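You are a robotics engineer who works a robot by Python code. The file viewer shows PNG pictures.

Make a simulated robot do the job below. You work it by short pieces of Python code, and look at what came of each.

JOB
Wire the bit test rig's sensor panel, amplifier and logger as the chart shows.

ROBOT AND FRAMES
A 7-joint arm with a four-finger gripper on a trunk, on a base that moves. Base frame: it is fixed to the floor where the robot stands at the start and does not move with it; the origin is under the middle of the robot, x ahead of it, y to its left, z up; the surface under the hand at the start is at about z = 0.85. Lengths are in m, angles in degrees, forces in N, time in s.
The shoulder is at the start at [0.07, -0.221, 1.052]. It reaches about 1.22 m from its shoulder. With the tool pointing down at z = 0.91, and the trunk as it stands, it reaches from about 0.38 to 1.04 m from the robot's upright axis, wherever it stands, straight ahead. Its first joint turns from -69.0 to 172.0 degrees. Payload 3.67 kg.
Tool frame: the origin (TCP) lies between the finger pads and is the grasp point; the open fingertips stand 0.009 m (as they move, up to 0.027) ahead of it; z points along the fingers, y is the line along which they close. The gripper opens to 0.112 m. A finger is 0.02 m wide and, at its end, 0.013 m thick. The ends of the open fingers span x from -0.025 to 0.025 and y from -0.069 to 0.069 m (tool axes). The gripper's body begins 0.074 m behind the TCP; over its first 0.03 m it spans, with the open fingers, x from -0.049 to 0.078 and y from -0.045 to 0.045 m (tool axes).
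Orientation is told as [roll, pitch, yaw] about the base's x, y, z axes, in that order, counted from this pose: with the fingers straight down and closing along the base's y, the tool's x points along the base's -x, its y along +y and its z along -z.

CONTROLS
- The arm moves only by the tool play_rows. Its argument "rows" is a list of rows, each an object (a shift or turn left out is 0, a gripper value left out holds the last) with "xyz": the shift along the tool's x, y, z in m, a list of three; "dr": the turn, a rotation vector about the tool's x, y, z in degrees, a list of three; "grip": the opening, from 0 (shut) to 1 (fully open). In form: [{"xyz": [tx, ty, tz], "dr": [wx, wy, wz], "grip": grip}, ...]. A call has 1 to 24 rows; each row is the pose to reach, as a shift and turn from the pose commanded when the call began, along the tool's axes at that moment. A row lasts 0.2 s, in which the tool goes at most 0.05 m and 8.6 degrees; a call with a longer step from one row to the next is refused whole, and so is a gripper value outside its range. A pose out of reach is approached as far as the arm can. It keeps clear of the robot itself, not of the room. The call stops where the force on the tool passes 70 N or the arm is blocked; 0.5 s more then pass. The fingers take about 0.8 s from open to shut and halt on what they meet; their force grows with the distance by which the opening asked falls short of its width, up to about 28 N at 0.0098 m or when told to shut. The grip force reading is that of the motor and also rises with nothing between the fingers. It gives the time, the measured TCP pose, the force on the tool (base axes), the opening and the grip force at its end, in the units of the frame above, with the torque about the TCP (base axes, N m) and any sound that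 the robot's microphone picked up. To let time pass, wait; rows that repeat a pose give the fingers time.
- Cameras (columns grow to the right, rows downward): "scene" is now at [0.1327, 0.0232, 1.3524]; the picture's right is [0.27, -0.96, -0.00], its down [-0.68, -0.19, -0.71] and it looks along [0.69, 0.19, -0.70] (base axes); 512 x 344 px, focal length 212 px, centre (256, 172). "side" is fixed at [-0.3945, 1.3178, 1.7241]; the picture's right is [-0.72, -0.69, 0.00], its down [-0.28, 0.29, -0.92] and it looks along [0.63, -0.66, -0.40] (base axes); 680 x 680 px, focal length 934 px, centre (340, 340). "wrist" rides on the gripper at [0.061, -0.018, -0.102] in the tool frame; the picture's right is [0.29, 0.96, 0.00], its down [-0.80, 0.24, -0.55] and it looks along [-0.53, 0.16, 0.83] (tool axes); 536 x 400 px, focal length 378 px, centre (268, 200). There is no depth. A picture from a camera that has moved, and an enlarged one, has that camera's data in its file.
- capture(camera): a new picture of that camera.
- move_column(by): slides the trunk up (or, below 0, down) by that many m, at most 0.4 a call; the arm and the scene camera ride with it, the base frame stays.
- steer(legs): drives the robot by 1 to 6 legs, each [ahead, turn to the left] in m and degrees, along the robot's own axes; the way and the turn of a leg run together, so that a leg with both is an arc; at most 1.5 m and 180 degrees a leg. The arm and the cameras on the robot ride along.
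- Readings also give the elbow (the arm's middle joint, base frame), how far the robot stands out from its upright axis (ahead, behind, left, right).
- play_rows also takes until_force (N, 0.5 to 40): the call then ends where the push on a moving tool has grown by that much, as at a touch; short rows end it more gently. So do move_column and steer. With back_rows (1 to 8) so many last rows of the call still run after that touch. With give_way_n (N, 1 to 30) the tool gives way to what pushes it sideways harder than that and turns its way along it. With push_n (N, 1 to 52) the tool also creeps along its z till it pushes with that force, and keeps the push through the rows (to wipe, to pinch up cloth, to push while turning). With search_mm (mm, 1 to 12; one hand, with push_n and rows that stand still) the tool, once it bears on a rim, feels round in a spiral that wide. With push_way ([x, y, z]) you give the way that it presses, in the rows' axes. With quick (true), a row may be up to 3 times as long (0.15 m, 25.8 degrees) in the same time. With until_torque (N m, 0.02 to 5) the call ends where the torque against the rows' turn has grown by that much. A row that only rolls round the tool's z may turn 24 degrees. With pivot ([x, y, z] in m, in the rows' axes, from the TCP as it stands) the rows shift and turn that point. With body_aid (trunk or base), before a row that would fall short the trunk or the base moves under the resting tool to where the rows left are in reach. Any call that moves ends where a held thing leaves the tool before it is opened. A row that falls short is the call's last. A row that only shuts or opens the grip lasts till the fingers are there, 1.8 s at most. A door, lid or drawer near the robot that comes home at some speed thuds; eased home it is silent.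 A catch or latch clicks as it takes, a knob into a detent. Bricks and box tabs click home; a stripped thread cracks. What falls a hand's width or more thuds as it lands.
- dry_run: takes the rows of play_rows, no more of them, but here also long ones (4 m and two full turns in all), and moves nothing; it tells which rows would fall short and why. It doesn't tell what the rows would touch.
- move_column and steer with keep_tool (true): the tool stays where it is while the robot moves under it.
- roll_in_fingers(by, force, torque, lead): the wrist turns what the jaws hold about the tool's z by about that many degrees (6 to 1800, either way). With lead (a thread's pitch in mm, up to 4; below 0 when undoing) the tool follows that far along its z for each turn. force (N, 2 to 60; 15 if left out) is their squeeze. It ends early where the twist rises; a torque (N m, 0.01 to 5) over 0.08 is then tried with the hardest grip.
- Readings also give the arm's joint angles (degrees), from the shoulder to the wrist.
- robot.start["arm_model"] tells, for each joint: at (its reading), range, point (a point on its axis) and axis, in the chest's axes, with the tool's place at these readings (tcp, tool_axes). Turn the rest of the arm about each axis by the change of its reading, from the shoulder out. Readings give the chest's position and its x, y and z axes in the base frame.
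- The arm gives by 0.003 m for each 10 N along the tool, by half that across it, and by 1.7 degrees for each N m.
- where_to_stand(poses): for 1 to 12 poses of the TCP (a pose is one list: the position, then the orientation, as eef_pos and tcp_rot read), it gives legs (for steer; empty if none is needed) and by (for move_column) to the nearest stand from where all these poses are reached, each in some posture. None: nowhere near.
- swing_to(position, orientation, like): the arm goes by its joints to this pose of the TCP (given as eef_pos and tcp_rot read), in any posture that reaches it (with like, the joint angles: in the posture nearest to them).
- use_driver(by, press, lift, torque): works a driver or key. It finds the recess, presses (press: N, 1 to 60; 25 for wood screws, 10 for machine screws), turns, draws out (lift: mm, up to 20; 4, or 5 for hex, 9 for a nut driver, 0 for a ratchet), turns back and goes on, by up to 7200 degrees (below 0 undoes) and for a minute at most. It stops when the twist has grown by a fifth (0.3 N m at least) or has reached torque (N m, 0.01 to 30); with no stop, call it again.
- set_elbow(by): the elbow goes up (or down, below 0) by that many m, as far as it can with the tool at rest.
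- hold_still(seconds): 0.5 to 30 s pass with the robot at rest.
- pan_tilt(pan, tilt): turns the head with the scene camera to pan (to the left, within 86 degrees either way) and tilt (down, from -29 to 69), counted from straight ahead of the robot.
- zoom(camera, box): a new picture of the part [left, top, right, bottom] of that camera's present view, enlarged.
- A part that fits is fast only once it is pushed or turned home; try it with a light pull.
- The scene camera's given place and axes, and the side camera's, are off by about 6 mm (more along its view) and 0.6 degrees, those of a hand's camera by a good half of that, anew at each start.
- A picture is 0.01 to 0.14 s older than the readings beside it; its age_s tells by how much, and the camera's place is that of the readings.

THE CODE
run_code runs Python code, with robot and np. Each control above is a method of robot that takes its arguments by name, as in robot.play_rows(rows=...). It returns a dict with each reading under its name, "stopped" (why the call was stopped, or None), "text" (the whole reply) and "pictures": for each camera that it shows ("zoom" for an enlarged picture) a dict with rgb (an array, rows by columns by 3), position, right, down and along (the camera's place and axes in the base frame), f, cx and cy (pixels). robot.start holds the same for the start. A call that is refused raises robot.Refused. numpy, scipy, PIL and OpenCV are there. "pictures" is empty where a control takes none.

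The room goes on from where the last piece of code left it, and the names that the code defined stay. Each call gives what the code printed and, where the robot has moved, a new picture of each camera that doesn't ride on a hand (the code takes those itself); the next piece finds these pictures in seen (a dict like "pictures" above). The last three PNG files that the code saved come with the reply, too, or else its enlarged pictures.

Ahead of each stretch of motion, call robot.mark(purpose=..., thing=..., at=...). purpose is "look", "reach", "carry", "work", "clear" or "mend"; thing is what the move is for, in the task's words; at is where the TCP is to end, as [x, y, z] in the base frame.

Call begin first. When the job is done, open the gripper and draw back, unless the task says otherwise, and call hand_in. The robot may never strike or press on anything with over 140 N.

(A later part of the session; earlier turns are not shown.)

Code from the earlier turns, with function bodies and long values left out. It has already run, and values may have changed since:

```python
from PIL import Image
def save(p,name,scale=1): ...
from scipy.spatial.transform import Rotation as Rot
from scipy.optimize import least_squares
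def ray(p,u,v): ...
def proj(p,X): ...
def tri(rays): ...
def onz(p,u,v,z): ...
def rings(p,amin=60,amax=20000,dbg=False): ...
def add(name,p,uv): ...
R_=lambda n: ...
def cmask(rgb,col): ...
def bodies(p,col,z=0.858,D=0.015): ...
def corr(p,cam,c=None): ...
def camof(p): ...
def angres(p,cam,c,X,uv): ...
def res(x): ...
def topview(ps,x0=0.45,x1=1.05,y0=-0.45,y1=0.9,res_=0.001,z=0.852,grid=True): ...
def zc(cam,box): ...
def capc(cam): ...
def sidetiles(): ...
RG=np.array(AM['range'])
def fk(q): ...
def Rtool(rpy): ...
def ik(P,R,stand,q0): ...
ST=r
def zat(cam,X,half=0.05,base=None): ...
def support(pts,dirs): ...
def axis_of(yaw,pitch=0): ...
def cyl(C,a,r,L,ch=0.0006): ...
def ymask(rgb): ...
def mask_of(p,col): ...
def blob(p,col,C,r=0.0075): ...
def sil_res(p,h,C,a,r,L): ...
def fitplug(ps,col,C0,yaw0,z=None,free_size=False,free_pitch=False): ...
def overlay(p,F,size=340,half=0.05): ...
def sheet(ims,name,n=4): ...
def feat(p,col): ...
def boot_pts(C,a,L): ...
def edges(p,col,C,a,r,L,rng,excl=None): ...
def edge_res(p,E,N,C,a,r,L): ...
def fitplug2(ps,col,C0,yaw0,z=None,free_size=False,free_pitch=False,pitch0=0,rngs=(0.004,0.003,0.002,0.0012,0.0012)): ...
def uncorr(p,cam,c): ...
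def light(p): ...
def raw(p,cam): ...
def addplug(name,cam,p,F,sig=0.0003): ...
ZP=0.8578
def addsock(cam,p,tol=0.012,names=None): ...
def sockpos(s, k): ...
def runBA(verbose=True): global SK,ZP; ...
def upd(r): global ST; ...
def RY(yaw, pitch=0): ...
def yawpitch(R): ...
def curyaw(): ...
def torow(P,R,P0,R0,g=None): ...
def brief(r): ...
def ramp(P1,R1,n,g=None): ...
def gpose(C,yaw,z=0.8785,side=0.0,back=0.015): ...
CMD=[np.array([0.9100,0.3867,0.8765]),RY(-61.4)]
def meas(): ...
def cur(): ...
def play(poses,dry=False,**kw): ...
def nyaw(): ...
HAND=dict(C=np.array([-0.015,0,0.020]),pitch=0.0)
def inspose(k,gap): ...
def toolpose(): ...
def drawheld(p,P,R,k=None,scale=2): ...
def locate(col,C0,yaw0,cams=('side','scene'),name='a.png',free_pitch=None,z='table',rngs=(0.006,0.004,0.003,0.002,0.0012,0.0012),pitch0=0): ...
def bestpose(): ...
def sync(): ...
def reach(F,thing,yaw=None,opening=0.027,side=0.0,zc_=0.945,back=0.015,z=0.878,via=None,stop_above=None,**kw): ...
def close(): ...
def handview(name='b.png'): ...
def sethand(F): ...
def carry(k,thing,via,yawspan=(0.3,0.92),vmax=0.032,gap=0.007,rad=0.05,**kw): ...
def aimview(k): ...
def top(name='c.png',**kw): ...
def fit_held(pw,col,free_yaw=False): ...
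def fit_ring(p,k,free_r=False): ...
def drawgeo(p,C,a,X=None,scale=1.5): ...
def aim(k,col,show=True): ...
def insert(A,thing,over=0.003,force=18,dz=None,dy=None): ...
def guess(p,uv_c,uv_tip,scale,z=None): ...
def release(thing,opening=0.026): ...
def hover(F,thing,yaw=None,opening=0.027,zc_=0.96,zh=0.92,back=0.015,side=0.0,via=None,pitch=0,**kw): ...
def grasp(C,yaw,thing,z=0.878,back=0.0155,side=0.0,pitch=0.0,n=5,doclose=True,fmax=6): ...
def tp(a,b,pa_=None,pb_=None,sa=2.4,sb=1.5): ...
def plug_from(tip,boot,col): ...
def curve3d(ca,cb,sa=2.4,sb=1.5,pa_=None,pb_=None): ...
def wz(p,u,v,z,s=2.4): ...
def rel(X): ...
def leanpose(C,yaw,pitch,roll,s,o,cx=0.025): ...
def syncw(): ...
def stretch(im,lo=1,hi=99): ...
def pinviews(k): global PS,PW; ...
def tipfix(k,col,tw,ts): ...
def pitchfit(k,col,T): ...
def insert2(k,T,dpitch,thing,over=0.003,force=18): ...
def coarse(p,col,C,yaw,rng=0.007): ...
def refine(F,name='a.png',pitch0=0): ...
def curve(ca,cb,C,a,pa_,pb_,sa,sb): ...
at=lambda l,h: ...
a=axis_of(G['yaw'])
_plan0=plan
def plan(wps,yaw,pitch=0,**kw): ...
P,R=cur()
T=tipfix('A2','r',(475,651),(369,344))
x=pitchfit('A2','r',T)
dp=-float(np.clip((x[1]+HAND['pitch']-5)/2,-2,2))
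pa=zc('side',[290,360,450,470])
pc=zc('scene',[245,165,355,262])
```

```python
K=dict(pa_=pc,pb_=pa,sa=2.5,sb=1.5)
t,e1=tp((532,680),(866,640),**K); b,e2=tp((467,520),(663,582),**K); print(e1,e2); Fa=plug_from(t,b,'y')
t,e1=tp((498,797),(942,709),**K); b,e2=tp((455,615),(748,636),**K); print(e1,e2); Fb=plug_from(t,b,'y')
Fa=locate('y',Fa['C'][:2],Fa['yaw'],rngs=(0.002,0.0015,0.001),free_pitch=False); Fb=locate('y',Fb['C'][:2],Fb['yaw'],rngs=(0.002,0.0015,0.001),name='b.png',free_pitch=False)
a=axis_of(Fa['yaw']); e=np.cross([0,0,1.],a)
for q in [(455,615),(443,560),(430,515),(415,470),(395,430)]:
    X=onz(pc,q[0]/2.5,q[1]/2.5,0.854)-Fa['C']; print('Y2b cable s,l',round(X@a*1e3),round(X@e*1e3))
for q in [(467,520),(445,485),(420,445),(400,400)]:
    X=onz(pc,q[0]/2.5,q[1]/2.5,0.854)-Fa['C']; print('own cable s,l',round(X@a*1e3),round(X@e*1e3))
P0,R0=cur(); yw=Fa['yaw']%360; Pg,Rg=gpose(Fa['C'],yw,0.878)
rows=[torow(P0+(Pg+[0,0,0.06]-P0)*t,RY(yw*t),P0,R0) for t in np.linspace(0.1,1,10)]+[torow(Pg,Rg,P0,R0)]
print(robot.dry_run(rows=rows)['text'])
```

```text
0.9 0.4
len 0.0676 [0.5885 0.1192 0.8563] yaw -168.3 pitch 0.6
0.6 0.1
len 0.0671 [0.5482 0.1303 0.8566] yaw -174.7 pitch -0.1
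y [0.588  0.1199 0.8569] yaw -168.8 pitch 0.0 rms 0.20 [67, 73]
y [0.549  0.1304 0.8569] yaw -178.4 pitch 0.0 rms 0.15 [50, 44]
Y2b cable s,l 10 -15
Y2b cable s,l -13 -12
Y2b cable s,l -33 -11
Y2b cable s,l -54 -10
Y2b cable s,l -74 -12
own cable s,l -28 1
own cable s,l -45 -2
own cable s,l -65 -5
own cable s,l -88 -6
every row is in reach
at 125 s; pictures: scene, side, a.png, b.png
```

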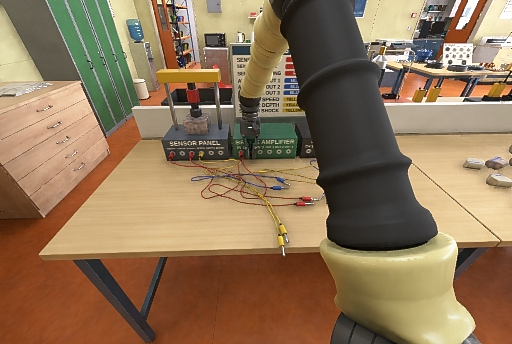

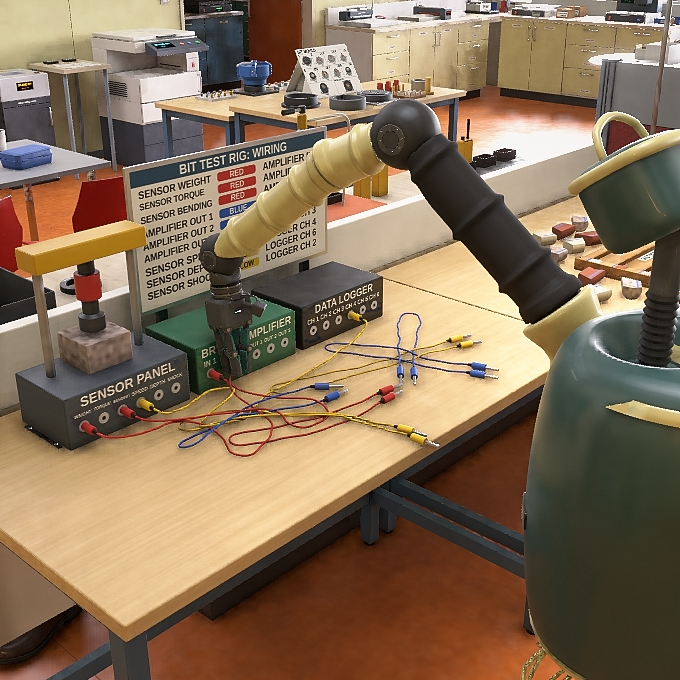

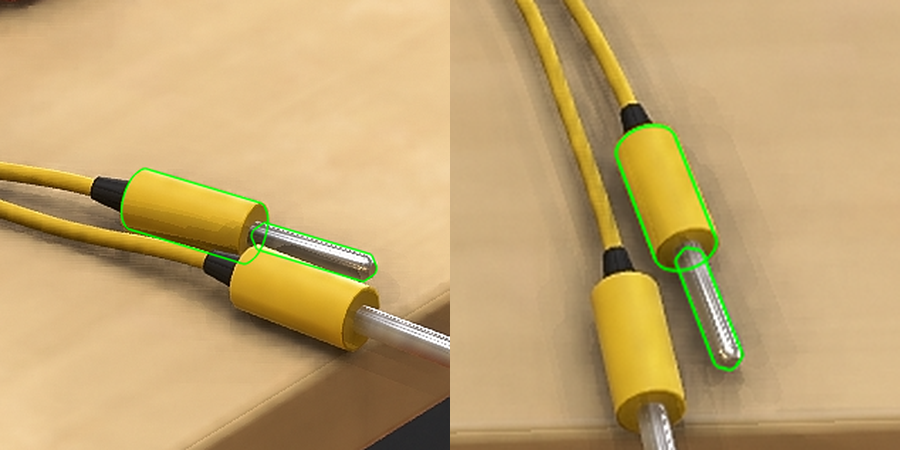

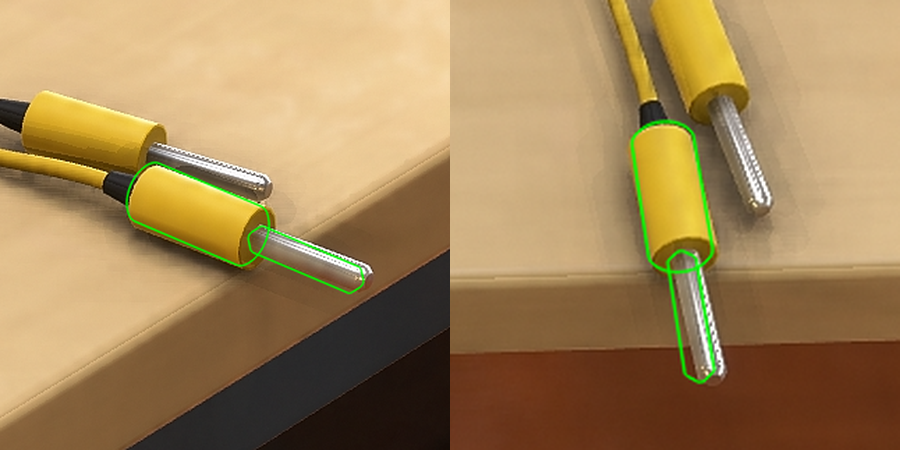

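```python
import inspect
def _prof(n,e0,e1):
    k=np.arange(n)+1.; return np.minimum(1,np.minimum(k/e0,(n+1-k)/e1))
def _plan0(wps,yaw,pitch=0,vmax=0.044,wmax=8.2,rad=0.04,yawspan=(0,1),opening=None,gspan=(0.0,0.6),nmin=3,ease=(3,4)):
    P0,R0=cur(); y0,p0=curyaw()
    W=[P0]+[np.array(w,float) for w in wps]; pts=[W[0]]
    for i in range(1,len(W)-1):
        a,b=W[i-1]-W[i],W[i+1]-W[i]; la,lb=np.linalg.norm(a),np.linalg.norm(b)
        ra=min(rad,la*(0.9 if i==1 else 0.5)); rb=min(rad,lb*(0.9 if i==len(W)-2 else 0.5))
        for t in np.linspace(0,1,15): pts.append(W[i]+(1-t)**2*a/la*ra+t**2*b/lb*rb)
    pts.append(W[-1]); pts=np.array(pts); s=np.r_[0,np.cumsum(np.linalg.norm(np.diff(pts,axis=0),axis=1)+1e-9)]
    u=np.linspace(0,1,600); Pp=np.stack([np.interp(u*s[-1],s,pts[:,k]) for k in range(3)],1)
    fr=np.clip((u-yawspan[0])/(yawspan[1]-yawspan[0]),0,1); fr=0.6*fr+0.4*(3*fr**2-2*fr**3)
    Y=y0+(yaw-y0)*fr; Pi=p0+(pitch-p0)*fr
    cost=np.r_[0,np.cumsum(np.maximum(np.linalg.norm(np.diff(Pp,axis=0),axis=1)/vmax,np.hypot(np.diff(Y),np.diff(Pi))/wmax)+1e-9)]
    n=nmin
    while True:
        h=int(np.ceil(n/2)); v=_prof(n,*ease) if n<=24 else np.r_[_prof(h,ease[0],2),_prof(n-h,2,ease[1])]
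        if v.sum()>=cost[-1]: break
        n+=1
    uu=np.interp(np.cumsum(v)/v.sum()*cost[-1],cost,u); out=[]; g0=ST['opening']/0.112
    for i,t in enumerate(uu):
        g=None
        if opening is not None and abs(opening/0.112-g0)>0.02:
            fg=np.clip(((i+1)/n-gspan[0])/(gspan[1]-gspan[0]),0,1); g=None if fg==0 else opening/0.112 if abs(opening/0.112-g0)<0.1 else g0+(opening/0.112-g0)*fg
        out.append((np.array([np.interp(t,u,Pp[:,k]) for k in range(3)]),RY(np.interp(t,u,Y),np.interp(t,u,Pi)),g))
    return out
release('red plug in AMPLIFIER IN 2',0.024)
Fa['yaw']=Fa['yaw']%360
r=hover(Fa,'second yellow lead, first plug (for SENSOR SHOCK)',opening=0.024,zh=0.912,zc_=0.962,back=0.019,via=[[0.88,0.21,0.97]])
G=refine(Fa); handview('b.png')
```

```text
t 125.8 pos [0.9618, 0.2147, 0.9144] rot [0.1, 6.3, 1.1] F [0.0, 0.4, 0.2] T [0.0, 0.01, 0.04] open 0.0235 gf 0.0 stop None
    joint angles: [139.7, 15.1, -15.7, 86.8, 0.5, -56.9, 11.9] | joints allow a turn about the tool's z of: [200.0, -220.0]
t 129.3 pos [0.7564, 0.17, 0.9681] rot [-0.2, 3.1, 98.2] F [0.4, -0.2, 0.1] T [0.03, -0.03, 0.02] open 0.0237 gf 0.1 stop None
    joint angles: [166.8, 26.3, -6.4, 121.0, -37.1, -48.6, -49.8] | joints allow a turn about the tool's z of: [180.0, -150.0]
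t 135.6 pos [0.6076, 0.123, 0.9127] rot [-0.1, 0.0, -169.2] F [-0.1, 0.3, 0.2] T [0.01, -0.03, 0.02] open 0.0237 gf 0.0 stop None
    joint angles: [147.3, 86.5, 45.0, 142.6, -78.5, -95.0, -100.7] | joints allow a turn about the tool's z of: [270.0, -70.0]
refined [0.5859 0.1199 0.8569] yaw 194.8 rms 0.14 [61] shift [-0.0021  0.0001  0.    ] in tool [-0.0203 -0.0004  0.0559]
at 136 s; pictures: scene, side, a.png, b.png
```

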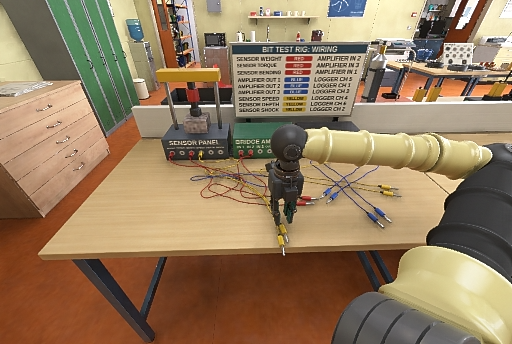

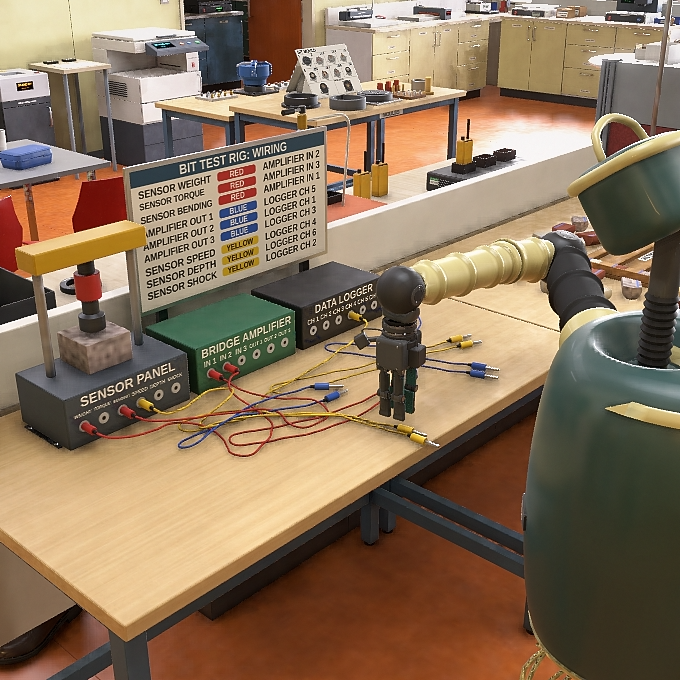

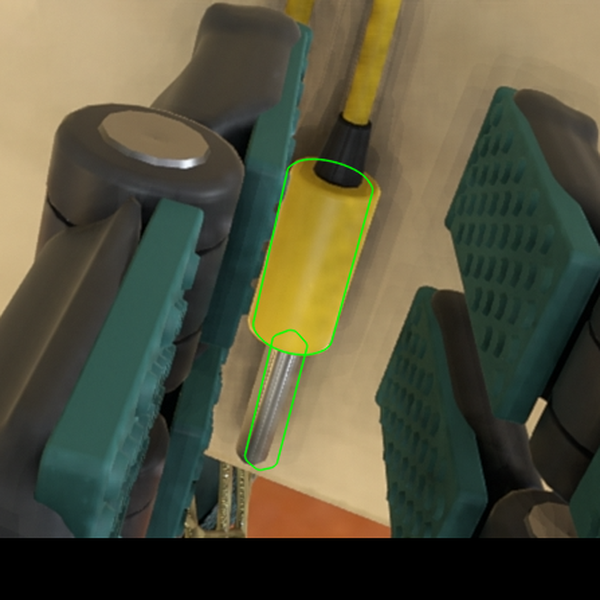

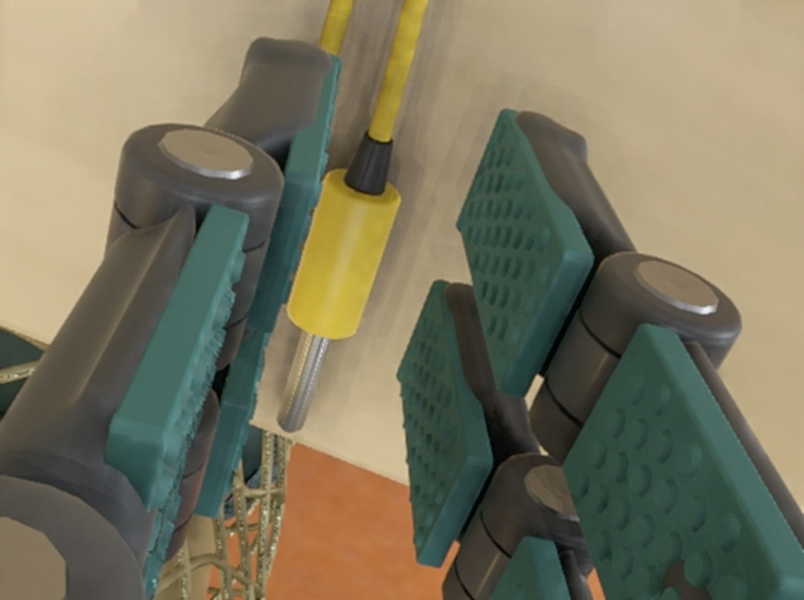

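```python
print(ST['elbow'])
def leangrasp(C,yaw,thing,s=0.006,o=0.0042,roll=0,pitch=0,side=0.0,opening=None,n=5,fmax=7):
    sync(); Pg,Rg=leanpose(C,yaw,pitch,roll,s,o,cx=-0.025); Pg=Pg+Rg[:,1]*side
    robot.mark(purpose='reach',thing=thing,at=list(Pg))
    r=play(ramp(Pg,Rg,n,g=None if opening is None else opening/0.112)+[(Pg,Rg,None)])
    P,R=bestpose(); print('plug in tool',R.T@(C-P))
    if r['stopped'] or np.linalg.norm(r['ft_force'])>fmax: return False
    r=close(); P,R=bestpose(); c=R.T@(C-P); HAND['C']=np.array([c[0],0,c[2]]); HAND['pitch']=-float(pitch); print(HAND)
    CMD[:]=P,R
    return 0.0132<r['opening']<0.0154
def heldview(col,name='a.png'):
    Pt,Rt=toolpose(); pw=zat('wrist',Pt+Rt@(HAND['C']+[-0.016,0,0]),0.032); x,(C,aa),n,e=fit_held(pw,col); print('held',x,n,e)
    Image.fromarray(drawgeo(pw,C,aa)).save(name)
Cg=np.array([0.5865,0.1199,ZP])
ok=leangrasp(Cg,191.5,'second yellow lead, first plug (for SENSOR SHOCK)',roll=-8,side=0.003,s=0.0065)
heldview('y'); save(zat('side',Cg,0.06),'b.png')
```

```text
[0.5723, -0.3549, 1.0835]
t 137.3 pos [0.6075, 0.118, 0.88] rot [-7.9, -0.3, -168.6] F [-0.7, 0.9, 3.1] T [0.01, -0.02, -0.04] open 0.0237 gf 0.1 stop None
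    joint angles: [148.3, 95.5, 40.4, 143.3, -83.5, -91.4, -105.8] | joints allow a turn about the tool's z of: [270.0, -60.0]
plug in tool [-0.0182 -0.0029  0.0237]
t 137.8 pos [0.6078, 0.1177, 0.8798] rot [-8.0, -0.3, -168.6] F [0.4, 0.5, 0.7] T [0.02, 0.01, 0.01] open 0.0151 gf 27.7 stop None
    mean force: [-0.17, 0.27, 1.9] | joint angles: [148.3, 95.6, 40.4, 143.3, -83.4, -91.4, -106.0] | joints allow a turn about the tool's z of: [270.0, -60.0]
{'C': array([-0.0184,  0.    ,  0.0236]), 'pitch': -0.0}
held [-0.0193  0.0014  0.    ] 42 6.840959493787142e-05
at 138 s; pictures: scene, side, a.png, b.png
```

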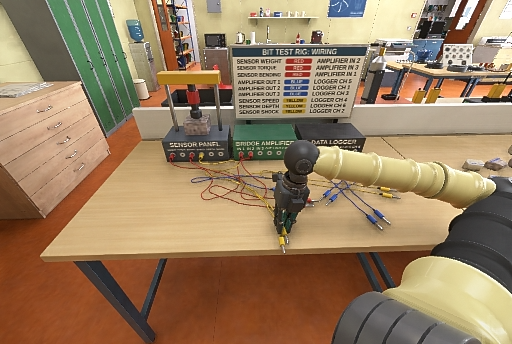

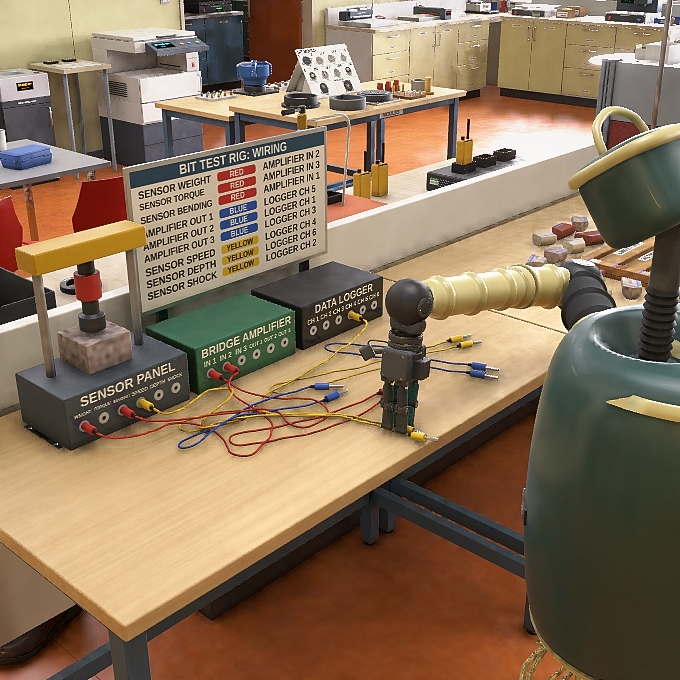

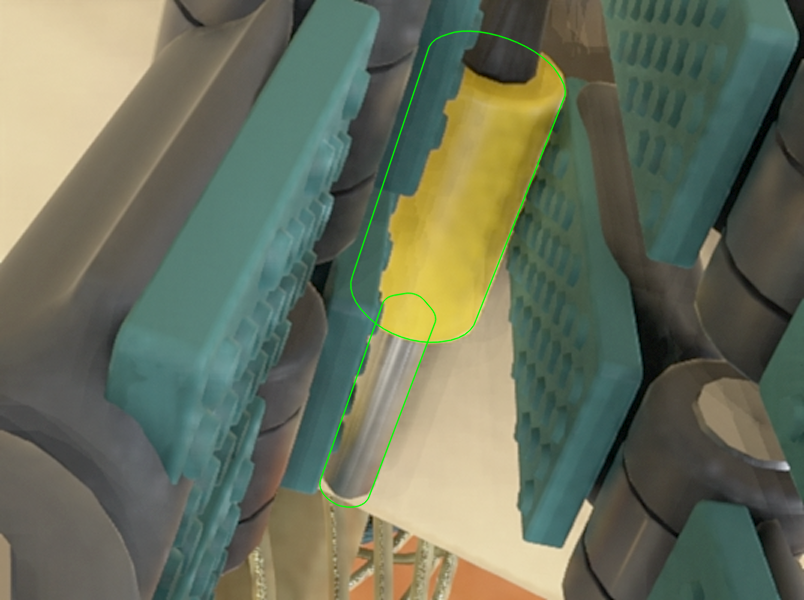

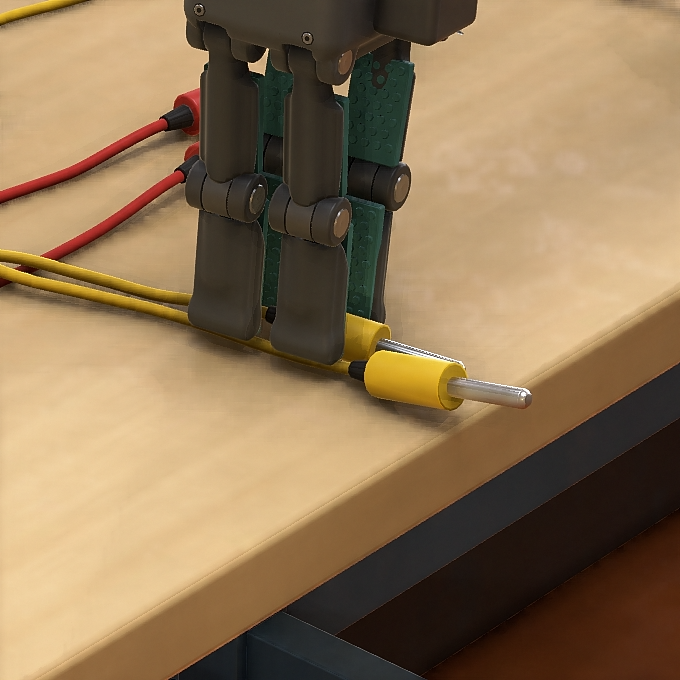

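```python
HAND['C'][0]=-0.0187; HAND['pitch']=-1.5
P,R=cur()
r=carry('S6','second yellow lead, first plug to SENSOR SHOCK',[[P[0]+0.015,P[1]+0.005,0.95],[0.65,0.27,0.965],[0.76,0.41,0.965],[0.89,0.37,0.94]],yawspan=(0.08,0.93),vmax=0.036,rad=0.07)
print(ST['elbow']); A=aim('S6','y'); top()
```

```text
t 141.4 pos [0.6998, 0.3325, 0.964] rot [-0.2, -0.7, 93.3] F [0.2, 0.3, -0.6] T [0.02, 0.03, -0.02] open 0.0151 gf 27.7 stop None
    joint angles: [141.6, 48.8, 41.6, 120.2, -64.5, -70.5, -5.5] | joints allow a turn about the tool's z of: [260.0, -170.0]
t 145.0 pos [0.9181, 0.3491, 0.9113] rot [0.1, -1.8, 1.5] F [0.6, -0.3, 0.1] T [-0.02, 0.0, 0.01] open 0.0151 gf 27.9 stop None
    joint angles: [134.2, 37.6, 28.3, 92.0, -54.8, -62.3, 60.5] | joints allow a turn about the tool's z of: [180.0, -240.0]
[0.6731, -0.0246, 1.3319]
held [-0.0194  0.0013] 42 0.11 ring [-0.0002 -0.0005] 39 | dy -0.0009 (model -0.0005) dz 0.0002 gap 0.0072 yaw/pitch [1.6 1.7]
at 145 s; pictures: scene, side, a.png, c.png
```

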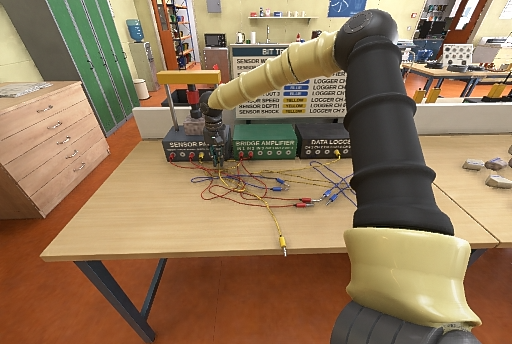

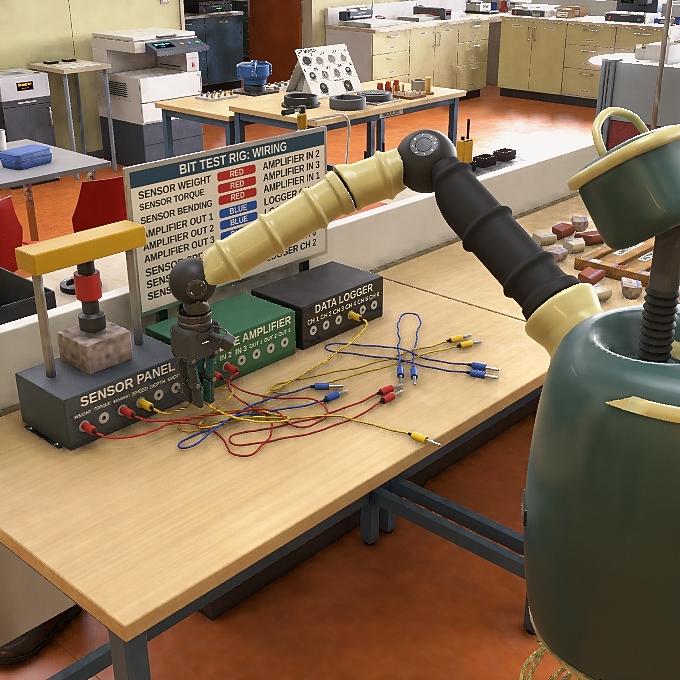

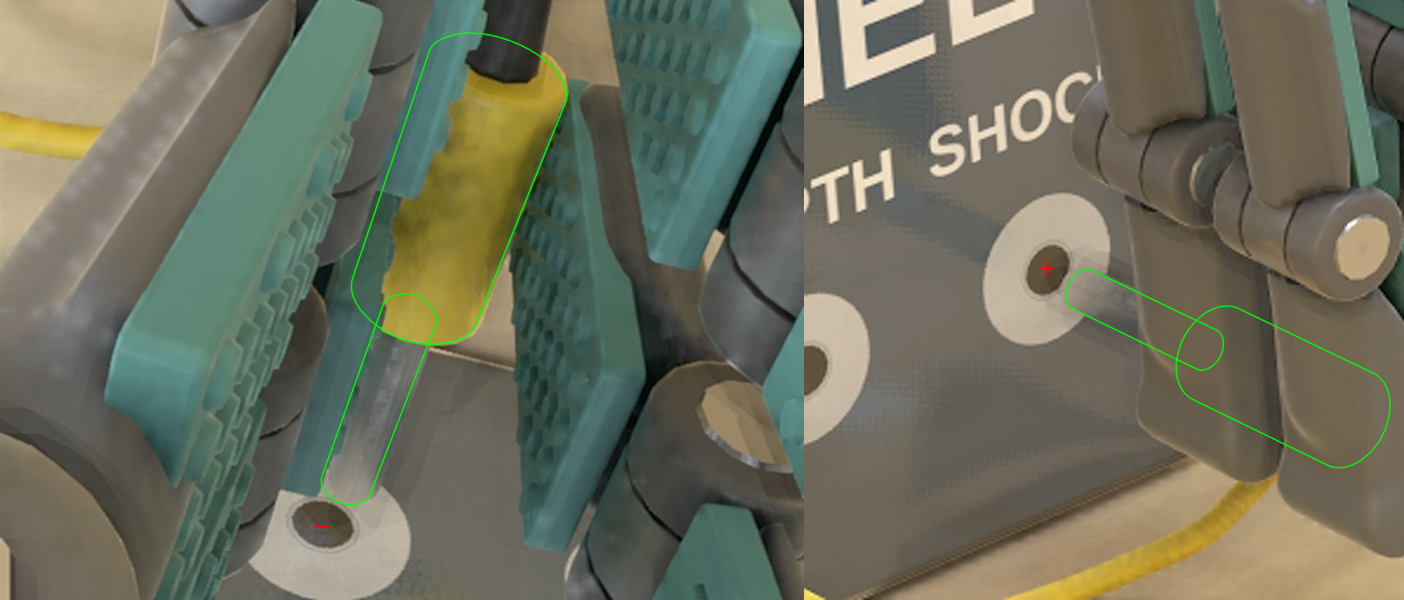

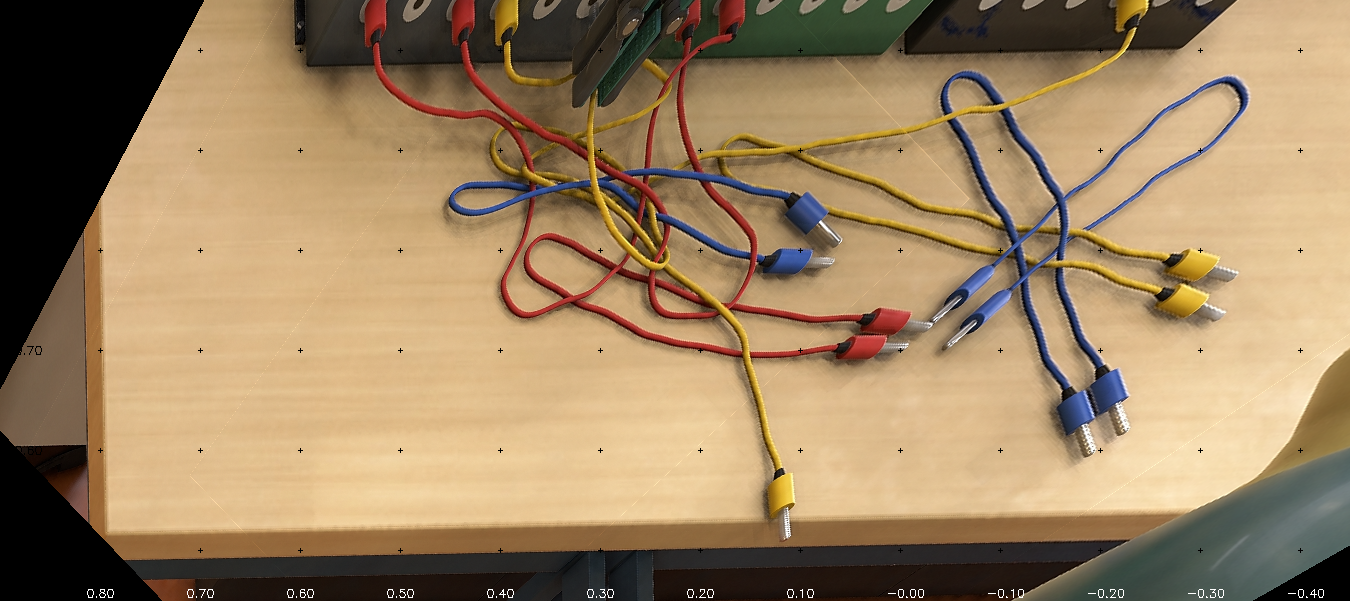

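```python
r=insert(A,'push yellow plug into SENSOR SHOCK',dz=0.0005)
handview('b.png')
Fb=locate('y',[0.549,0.128],-173,rngs=(0.004,0.003,0.002,0.001),free_pitch=False)
P0,R0=cur(); yw=Fb['yaw']; Pg,Rg=gpose(Fb['C'],yw,0.878,back=0.018)
rows=[torow(P0+(Pg+[0,0,0.06]-P0)*t,RY(yw*t),P0,R0) for t in np.linspace(0.1,1,10)]+[torow(Pg,Rg,P0,R0)]
print(robot.dry_run(rows=rows)['text'])
```

```text
t 147.2 pos [0.9559, 0.3494, 0.9113] rot [-0.2, -1.0, 1.1] F [-10.4, -2.1, -3.2] T [-0.07, 0.34, -0.16] open 0.0151 gf 28.0 stop None
    joint angles: [131.2, 36.6, 28.9, 85.3, -52.4, -64.5, 56.1] | joints allow a turn about the tool's z of: [190.0, -230.0] | heard: snap
went 0.0377 of 0.0372
y [0.5501 0.1256 0.8569] yaw -176.7 pitch 0.0 rms 0.13 [50, 60]
would fall short: row 10, 11 (row 10: joint 4 at its end (1 is at the shoulder); short by 0.023 m and 9.0 degrees; the last pose is in reach with the trunk moved by -0.15 m; with body_aid the robot looks for a place from which the rows are in reach)
at 147 s; pictures: scene, side, b.png, a.png
```

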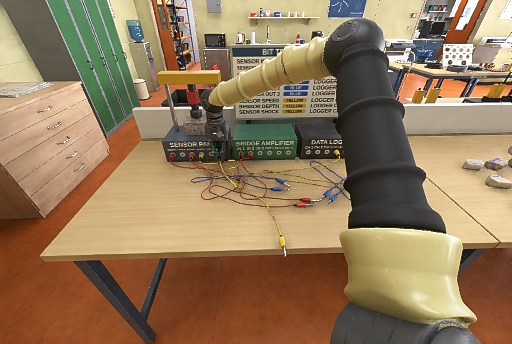

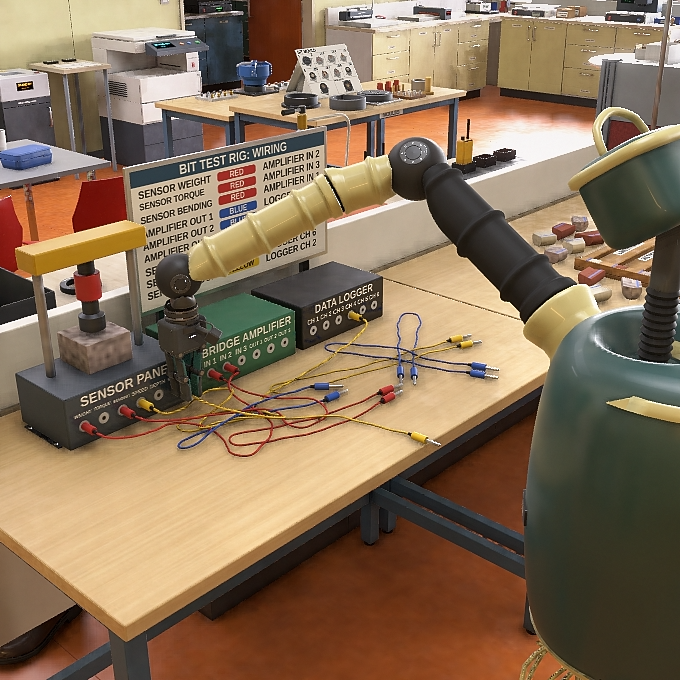

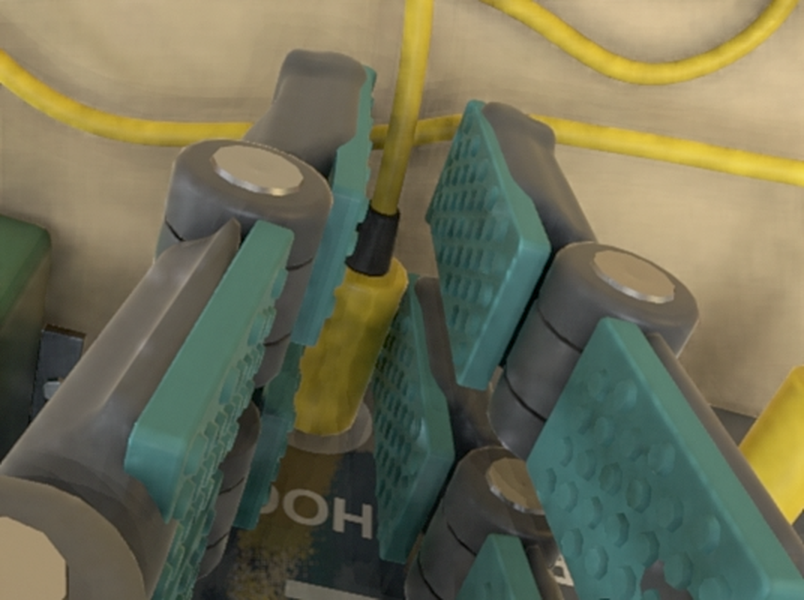

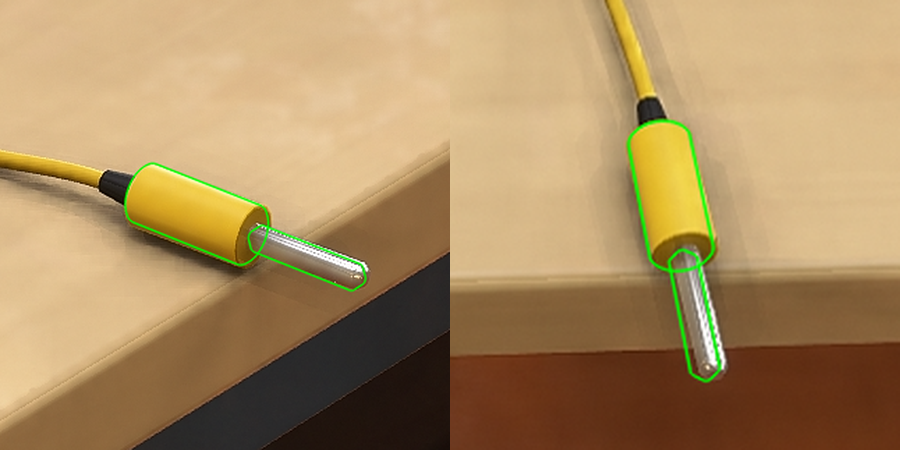

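```python
print(ST['robot x, y, heading'],ST['chest position'],ST['trunk travel left (down, up)'])
def ik2(P,R,stand,zc,q0):
    Rz=Rot.from_euler('z',stand[2],degrees=True).as_matrix()
    Pl=Rz.T@(np.array(P)-[stand[0],stand[1],zc]);Rl=Rz.T@R
    def f(q):
        p,r,pts=fk(q)
        return np.r_[(p-Pl)*1000,Rot.from_matrix(r@Rl.T).as_rotvec()*300,(1-pts[3][2])*2]
    s=least_squares(f,np.clip(q0,RG[:,0]+3,RG[:,1]-3),bounds=(RG[:,0]+2,RG[:,1]-2))
    return s.x,np.linalg.norm(s.fun[:6]),Rz@fk(s.x)[2][3]+[stand[0],stand[1],zc]
h=np.radians(35)
for nm,stand,zc_ in [('back6',(0.048-0.06*np.cos(h),0.181-0.06*np.sin(h),35),1.052),('back9',(0.048-0.09*np.cos(h),0.181-0.09*np.sin(h),35),1.052),('up25',(0.048,0.181,35),1.30),('down15',(0.048,0.181,35),0.9),('turn20',(0.048,0.181,20),1.052)]:
    print(nm)
    for n,P,yaw,q7 in [('Y2b',[0.568,0.127,0.878],-174,168),('Y2b',[0.568,0.131,0.878],-162,168),('S2',[0.957,0.516,0.912],1,35),('B3',[0.645,-0.157,0.878],-163,130),('L6',[0.97,-0.25,0.912],1,-20)]:
        q0=np.array([160,0,0,130,0,-25,q7]); q,e,el=ik2(P,RY(yaw),stand,zc_,q0); print('  ',n,yaw,np.round(q),round(e,1),el)
```

```text
[0.0465, 0.1852, 35.0] [0.0486, 0.1808, 1.0589] [-0.508, 0.332]
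back6
   Y2b -174 [160.  -2. -20. 141.  22. -23. 170.] 0.0 [0.3519 0.1284 1.5297]
   Y2b -162 [161.   2. -18. 141.  10. -21. 170.] 0.0 [0.3622 0.0955 1.5333]
   S2 1 [120.   1.  -1.  52.  -0. -68.  32.] 0.0 [0.5743 0.2635 1.2802]
   B3 -163 [166.  19. -52. 130.   0. -26. 144.] 0.0 [ 0.4126 -0.0753  1.5131]
   L6 1 [146.  36. -42.  76.   0. -56. -19.] 0.0 [ 0.5733 -0.1212  1.3737]
back9
   Y2b -174 [158.  -3. -20. 137.  24. -25. 170.] 0.0 [0.3364 0.1286 1.5216]
   Y2b -162 [159.   1. -17. 137.  12. -23. 170.] 0.0 [0.3484 0.0927 1.5262]
   S2 1 [115.   1.  -1.  42.   0. -73.  32.] 0.0 [0.5649 0.2568 1.2375]
   B3 -163 [164.  19. -49. 127.   0. -28. 146.] 0.0 [ 0.4008 -0.0841  1.5079]
   L6 1 [143.  37. -39.  73.   0. -58. -17.] 0.0 [ 0.5623 -0.1303  1.3597]
up25
   Y2b -174 [128.  21. -10. 141.  16.  17. 170.] 0.0 [0.6734 0.1093 1.5689]
   Y2b -162 [127.  18. -11. 141.   6.  16. 170.] 0.0 [0.6662 0.1407 1.5707]
   S2 1 [110.   2.  -1.  65.  -0. -45.  32.] 0.0 [0.6506 0.3147 1.4454]
   B3 -163 [146.  44. -46. 129.  -0.   2. 138.] 0.0 [ 0.6289 -0.1492  1.5806]
   L6 1 [132.  48. -34.  81.   0. -36. -22.] 0.0 [ 0.6801 -0.1361  1.5005]
down15
   Y2b -174 [168. -21. -37. 139.  32. -52. 150.] 32.4 [0.2443 0.2506 1.3768]
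   Y2b -162 [168. -21. -37. 139.  33. -52. 139.] 33.4 [0.2443 0.2509 1.3766]
   S2 1 [134.   1.  -1.  61.   0. -73.  32.] 0.0 [0.5642 0.2579 1.2376]
   B3 -163 [168.   1. -66. 129.  15. -46. 123.] 0.0 [0.3559 0.077  1.4052]
   L6 1 [158.  30. -50.  77.   0. -66. -22.] 0.0 [ 0.5482 -0.0843  1.2957]
turn20
   Y2b -174 [162.  -8.  -5. 141.  24. -23. 170.] 0.0 [0.3522 0.1275 1.5298]
   Y2b -162 [162.  -4.  -2. 141.  12. -21. 170.] 0.0 [0.3633 0.0947 1.5337]
   S2 1 [121. -12.   7.  52.  -0. -68.  33.] 0.0 [0.5774 0.2593 1.2809]
   B3 -163 [161.  14. -36. 131.   0. -26. 144.] 0.0 [ 0.4155 -0.0795  1.5155]
   L6 1 [140.  26. -28.  78.   0. -55. -19.] 0.0 [ 0.5758 -0.1253  1.38  ]
at 147 s; pictures: none, as the robot has not moved
```

```python
release('yellow plug in SENSOR SHOCK',0.026)
P,R=cur(); robot.mark(purpose='clear',thing='yellow plug in SENSOR SHOCK',at=[P[0]-0.03,P[1],0.965])
r=play(plan([[P[0]-0.008,P[1],0.95],[P[0]-0.035,P[1]-0.005,0.968]],-8,rad=0.02,yawspan=(0.5,1),ease=(2,2)))
Pg,Rg=gpose(Fb['C'],-174,0.878,back=0.017)
robot.mark(purpose='reach',thing='second yellow lead, second plug (for LOGGER CH 2)',at=list(Pg))
r=upd(robot.steer(legs=[[-0.075,0]])); brief(r); print(r['robot x, y, heading']); sync()
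P0,R0=cur()
rows=[torow(P0+(Pg+[0,0,0.06]-P0)*t,RY(-8-166*t),P0,R0) for t in np.linspace(0.05,1,20)]+[torow(Pg,Rg,P0,R0)]
print(robot.dry_run(rows=rows)['text'])
```

```text
t 147.9 pos [0.9557, 0.3495, 0.9132] rot [-0.1, -1.6, 1.1] F [-0.5, -0.3, 0.5] T [-0.01, 0.0, -0.03] open 0.0255 gf 0.1 stop None
    joint angles: [131.5, 36.5, 28.7, 85.5, -52.8, -64.1, 56.5] | joints allow a turn about the tool's z of: [190.0, -230.0]
t 149.0 pos [0.921, 0.3443, 0.9683] rot [-0.1, -0.3, -8.0] F [0.1, -0.2, -0.2] T [-0.01, 0.0, 0.04] open 0.0255 gf 0.2 stop None
    joint angles: [137.6, 36.5, 27.6, 89.4, -49.8, -67.2, 66.5] | joints allow a turn about the tool's z of: [170.0, -250.0]
t 150.2 pos [0.8571, 0.3018, 0.9708] rot [0.0, -0.3, -7.9] F [-0.3, 0.4, -0.2] T [0.0, -0.02, 0.02] open 0.0255 gf 0.0 stop None
    joint angles: [137.7, 36.5, 27.6, 89.3, -49.7, -67.3, 66.4]
[-0.0128, 0.139, 34.7]
every row is in reach
at 150 s; pictures: scene, side
```

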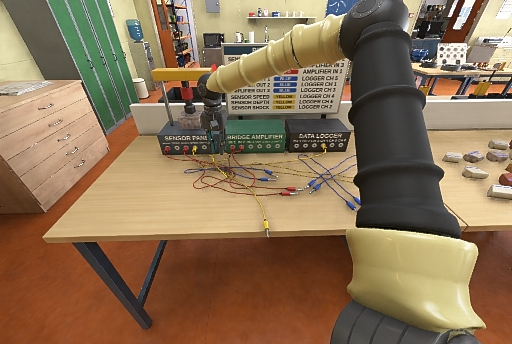

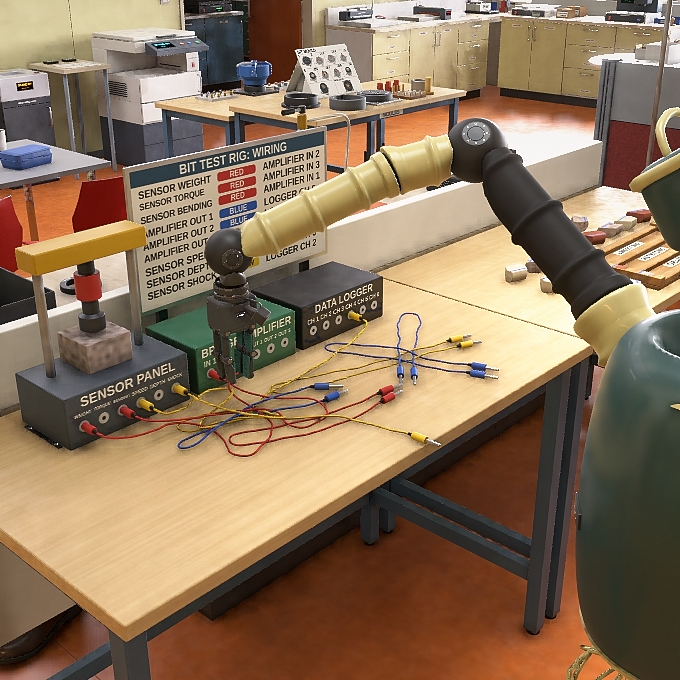

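```python
def curyaw():
    P,R=cur(); y,p=yawpitch(R)
    az=np.degrees(np.arctan2(P[1]+0.003,P[0]-0.172)); est=az-ST['joint angles'][6]
    return y+360*np.round((est-y)/360),p
r=play(plan([[Pg[0]+0.02,Pg[1]+0.012,0.965],[Pg[0],Pg[1],0.912]],-174,rad=0.05,yawspan=(0,0.95),ease=(2,3),wmax=8.5))
print(ST['elbow']); Fb['yaw']=-174; G=refine(Fb)
```

```text
t 155.1 pos [0.568, 0.1281, 0.9135] rot [-0.2, 0.1, -174.2] F [0.2, -0.6, 0.2] T [0.01, 0.02, 0.03] open 0.0255 gf 0.1 stop None
    joint angles: [159.4, -10.6, -24.2, 138.5, 35.9, -31.2, 157.5] | joints allow a turn about the tool's z of: [20.0, -360.0]
[0.2977, 0.186, 1.5292]
refined [0.5468 0.125  0.8569] yaw -176.6 rms 0.10 [71] shift [-0.0033 -0.0005  0.    ] in tool [-0.0205  0.0012  0.056 ]
at 155 s; pictures: scene, side, a.png
```

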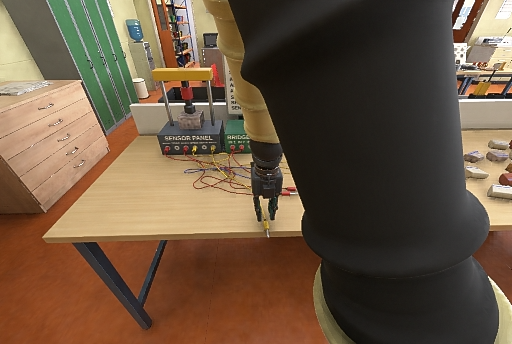

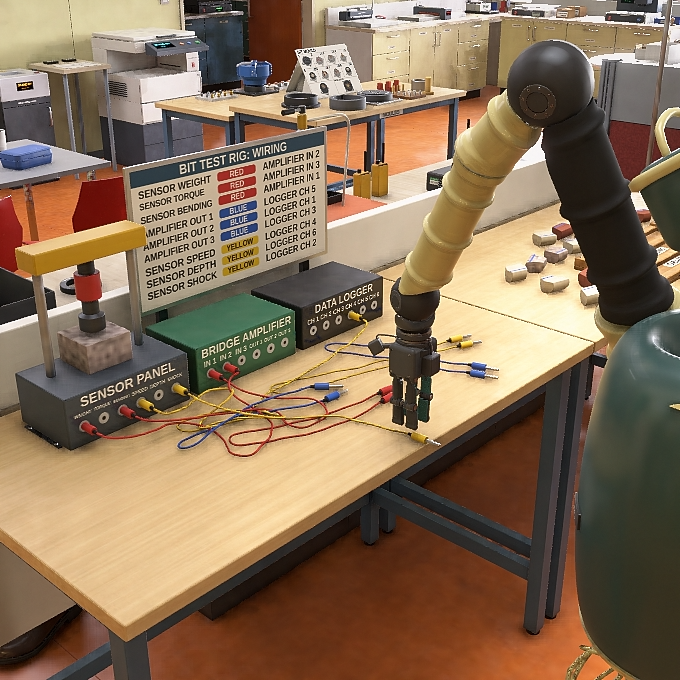

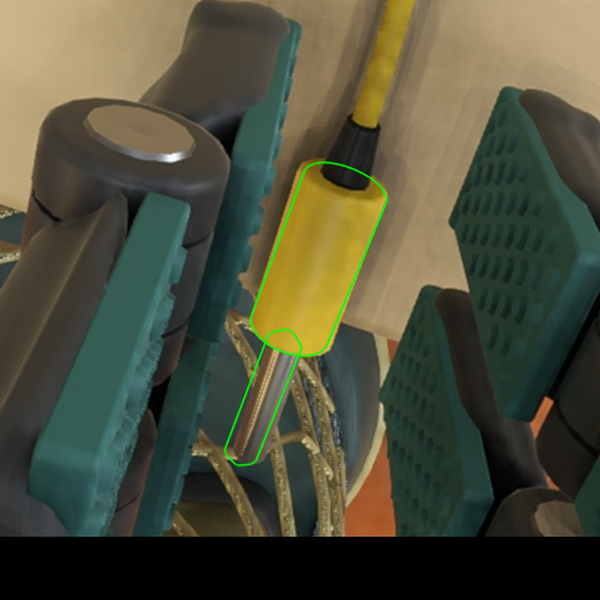

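```python
ok=grasp(G['C'],-175,'second yellow lead, second plug (for LOGGER CH 2)',back=0.017)
if ok:
    P,R=cur()
    r=carry('L2','second yellow lead, second plug to LOGGER CH 2',[[P[0]+0.025,P[1],0.965],[0.67,0.03,0.995],[0.79,-0.05,0.99],[0.895,-0.08,0.945]],yawspan=(0.08,0.93),vmax=0.036,rad=0.06)
    A=aim('L2','y'); top()
```

```text
t 156.4 pos [0.5657, 0.128, 0.8774] rot [0.5, 0.1, -174.6] F [1.5, 0.0, 1.7] T [0.02, 0.02, -0.01] open 0.0255 gf 0.1 stop None
    joint angles: [155.4, -9.4, -23.2, 139.6, 41.2, -26.5, 153.5] | joints allow a turn about the tool's z of: [20.0, -360.0]
plug in tool [-0.0166  0.0005  0.0205]
t 157.5 pos [0.5659, 0.1277, 0.877] rot [0.2, -0.4, -174.7] F [0.0, 1.7, 2.7] T [0.05, 0.01, -0.04] open 0.0147 gf 27.4 stop None
    mean force: [-0.05, 0.29, 2.15] | joint angles: [155.2, -9.3, -23.4, 139.3, 41.0, -27.1, 153.5] | joints allow a turn about the tool's z of: [20.0, -360.0]
hand {'C': array([-0.0172,  0.    ,  0.0202]), 'pitch': 0.0}
t 160.9 pos [0.7194, -0.0041, 0.993] rot [0.2, -0.4, -83.8] F [0.2, 0.8, -0.6] T [-0.01, -0.01, -0.01] open 0.0148 gf 27.6 stop None
    joint angles: [167.6, 14.2, -31.0, 119.4, -8.6, -42.7, 91.8] | joints allow a turn about the tool's z of: [130.0, -270.0]
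t 165.0 pos [0.9278, -0.0848, 0.9105] rot [0.2, -0.3, 0.5] F [0.2, -0.1, 0.3] T [0.0, -0.03, -0.04] open 0.0148 gf 27.5 stop None
    joint angles: [155.4, 42.7, -18.3, 89.3, -33.8, -54.2, 17.2] | joints allow a turn about the tool's z of: [220.0, -210.0]
held [-0.0151  0.0012] 40 0.10 ring [ 0.0001 -0.0031] 47 | dy 0.0011 (model 0.0025) dz -0.0008 gap 0.0110 yaw/pitch [0.7 0.2]
at 165 s; pictures: scene, side, a.png, c.png
```

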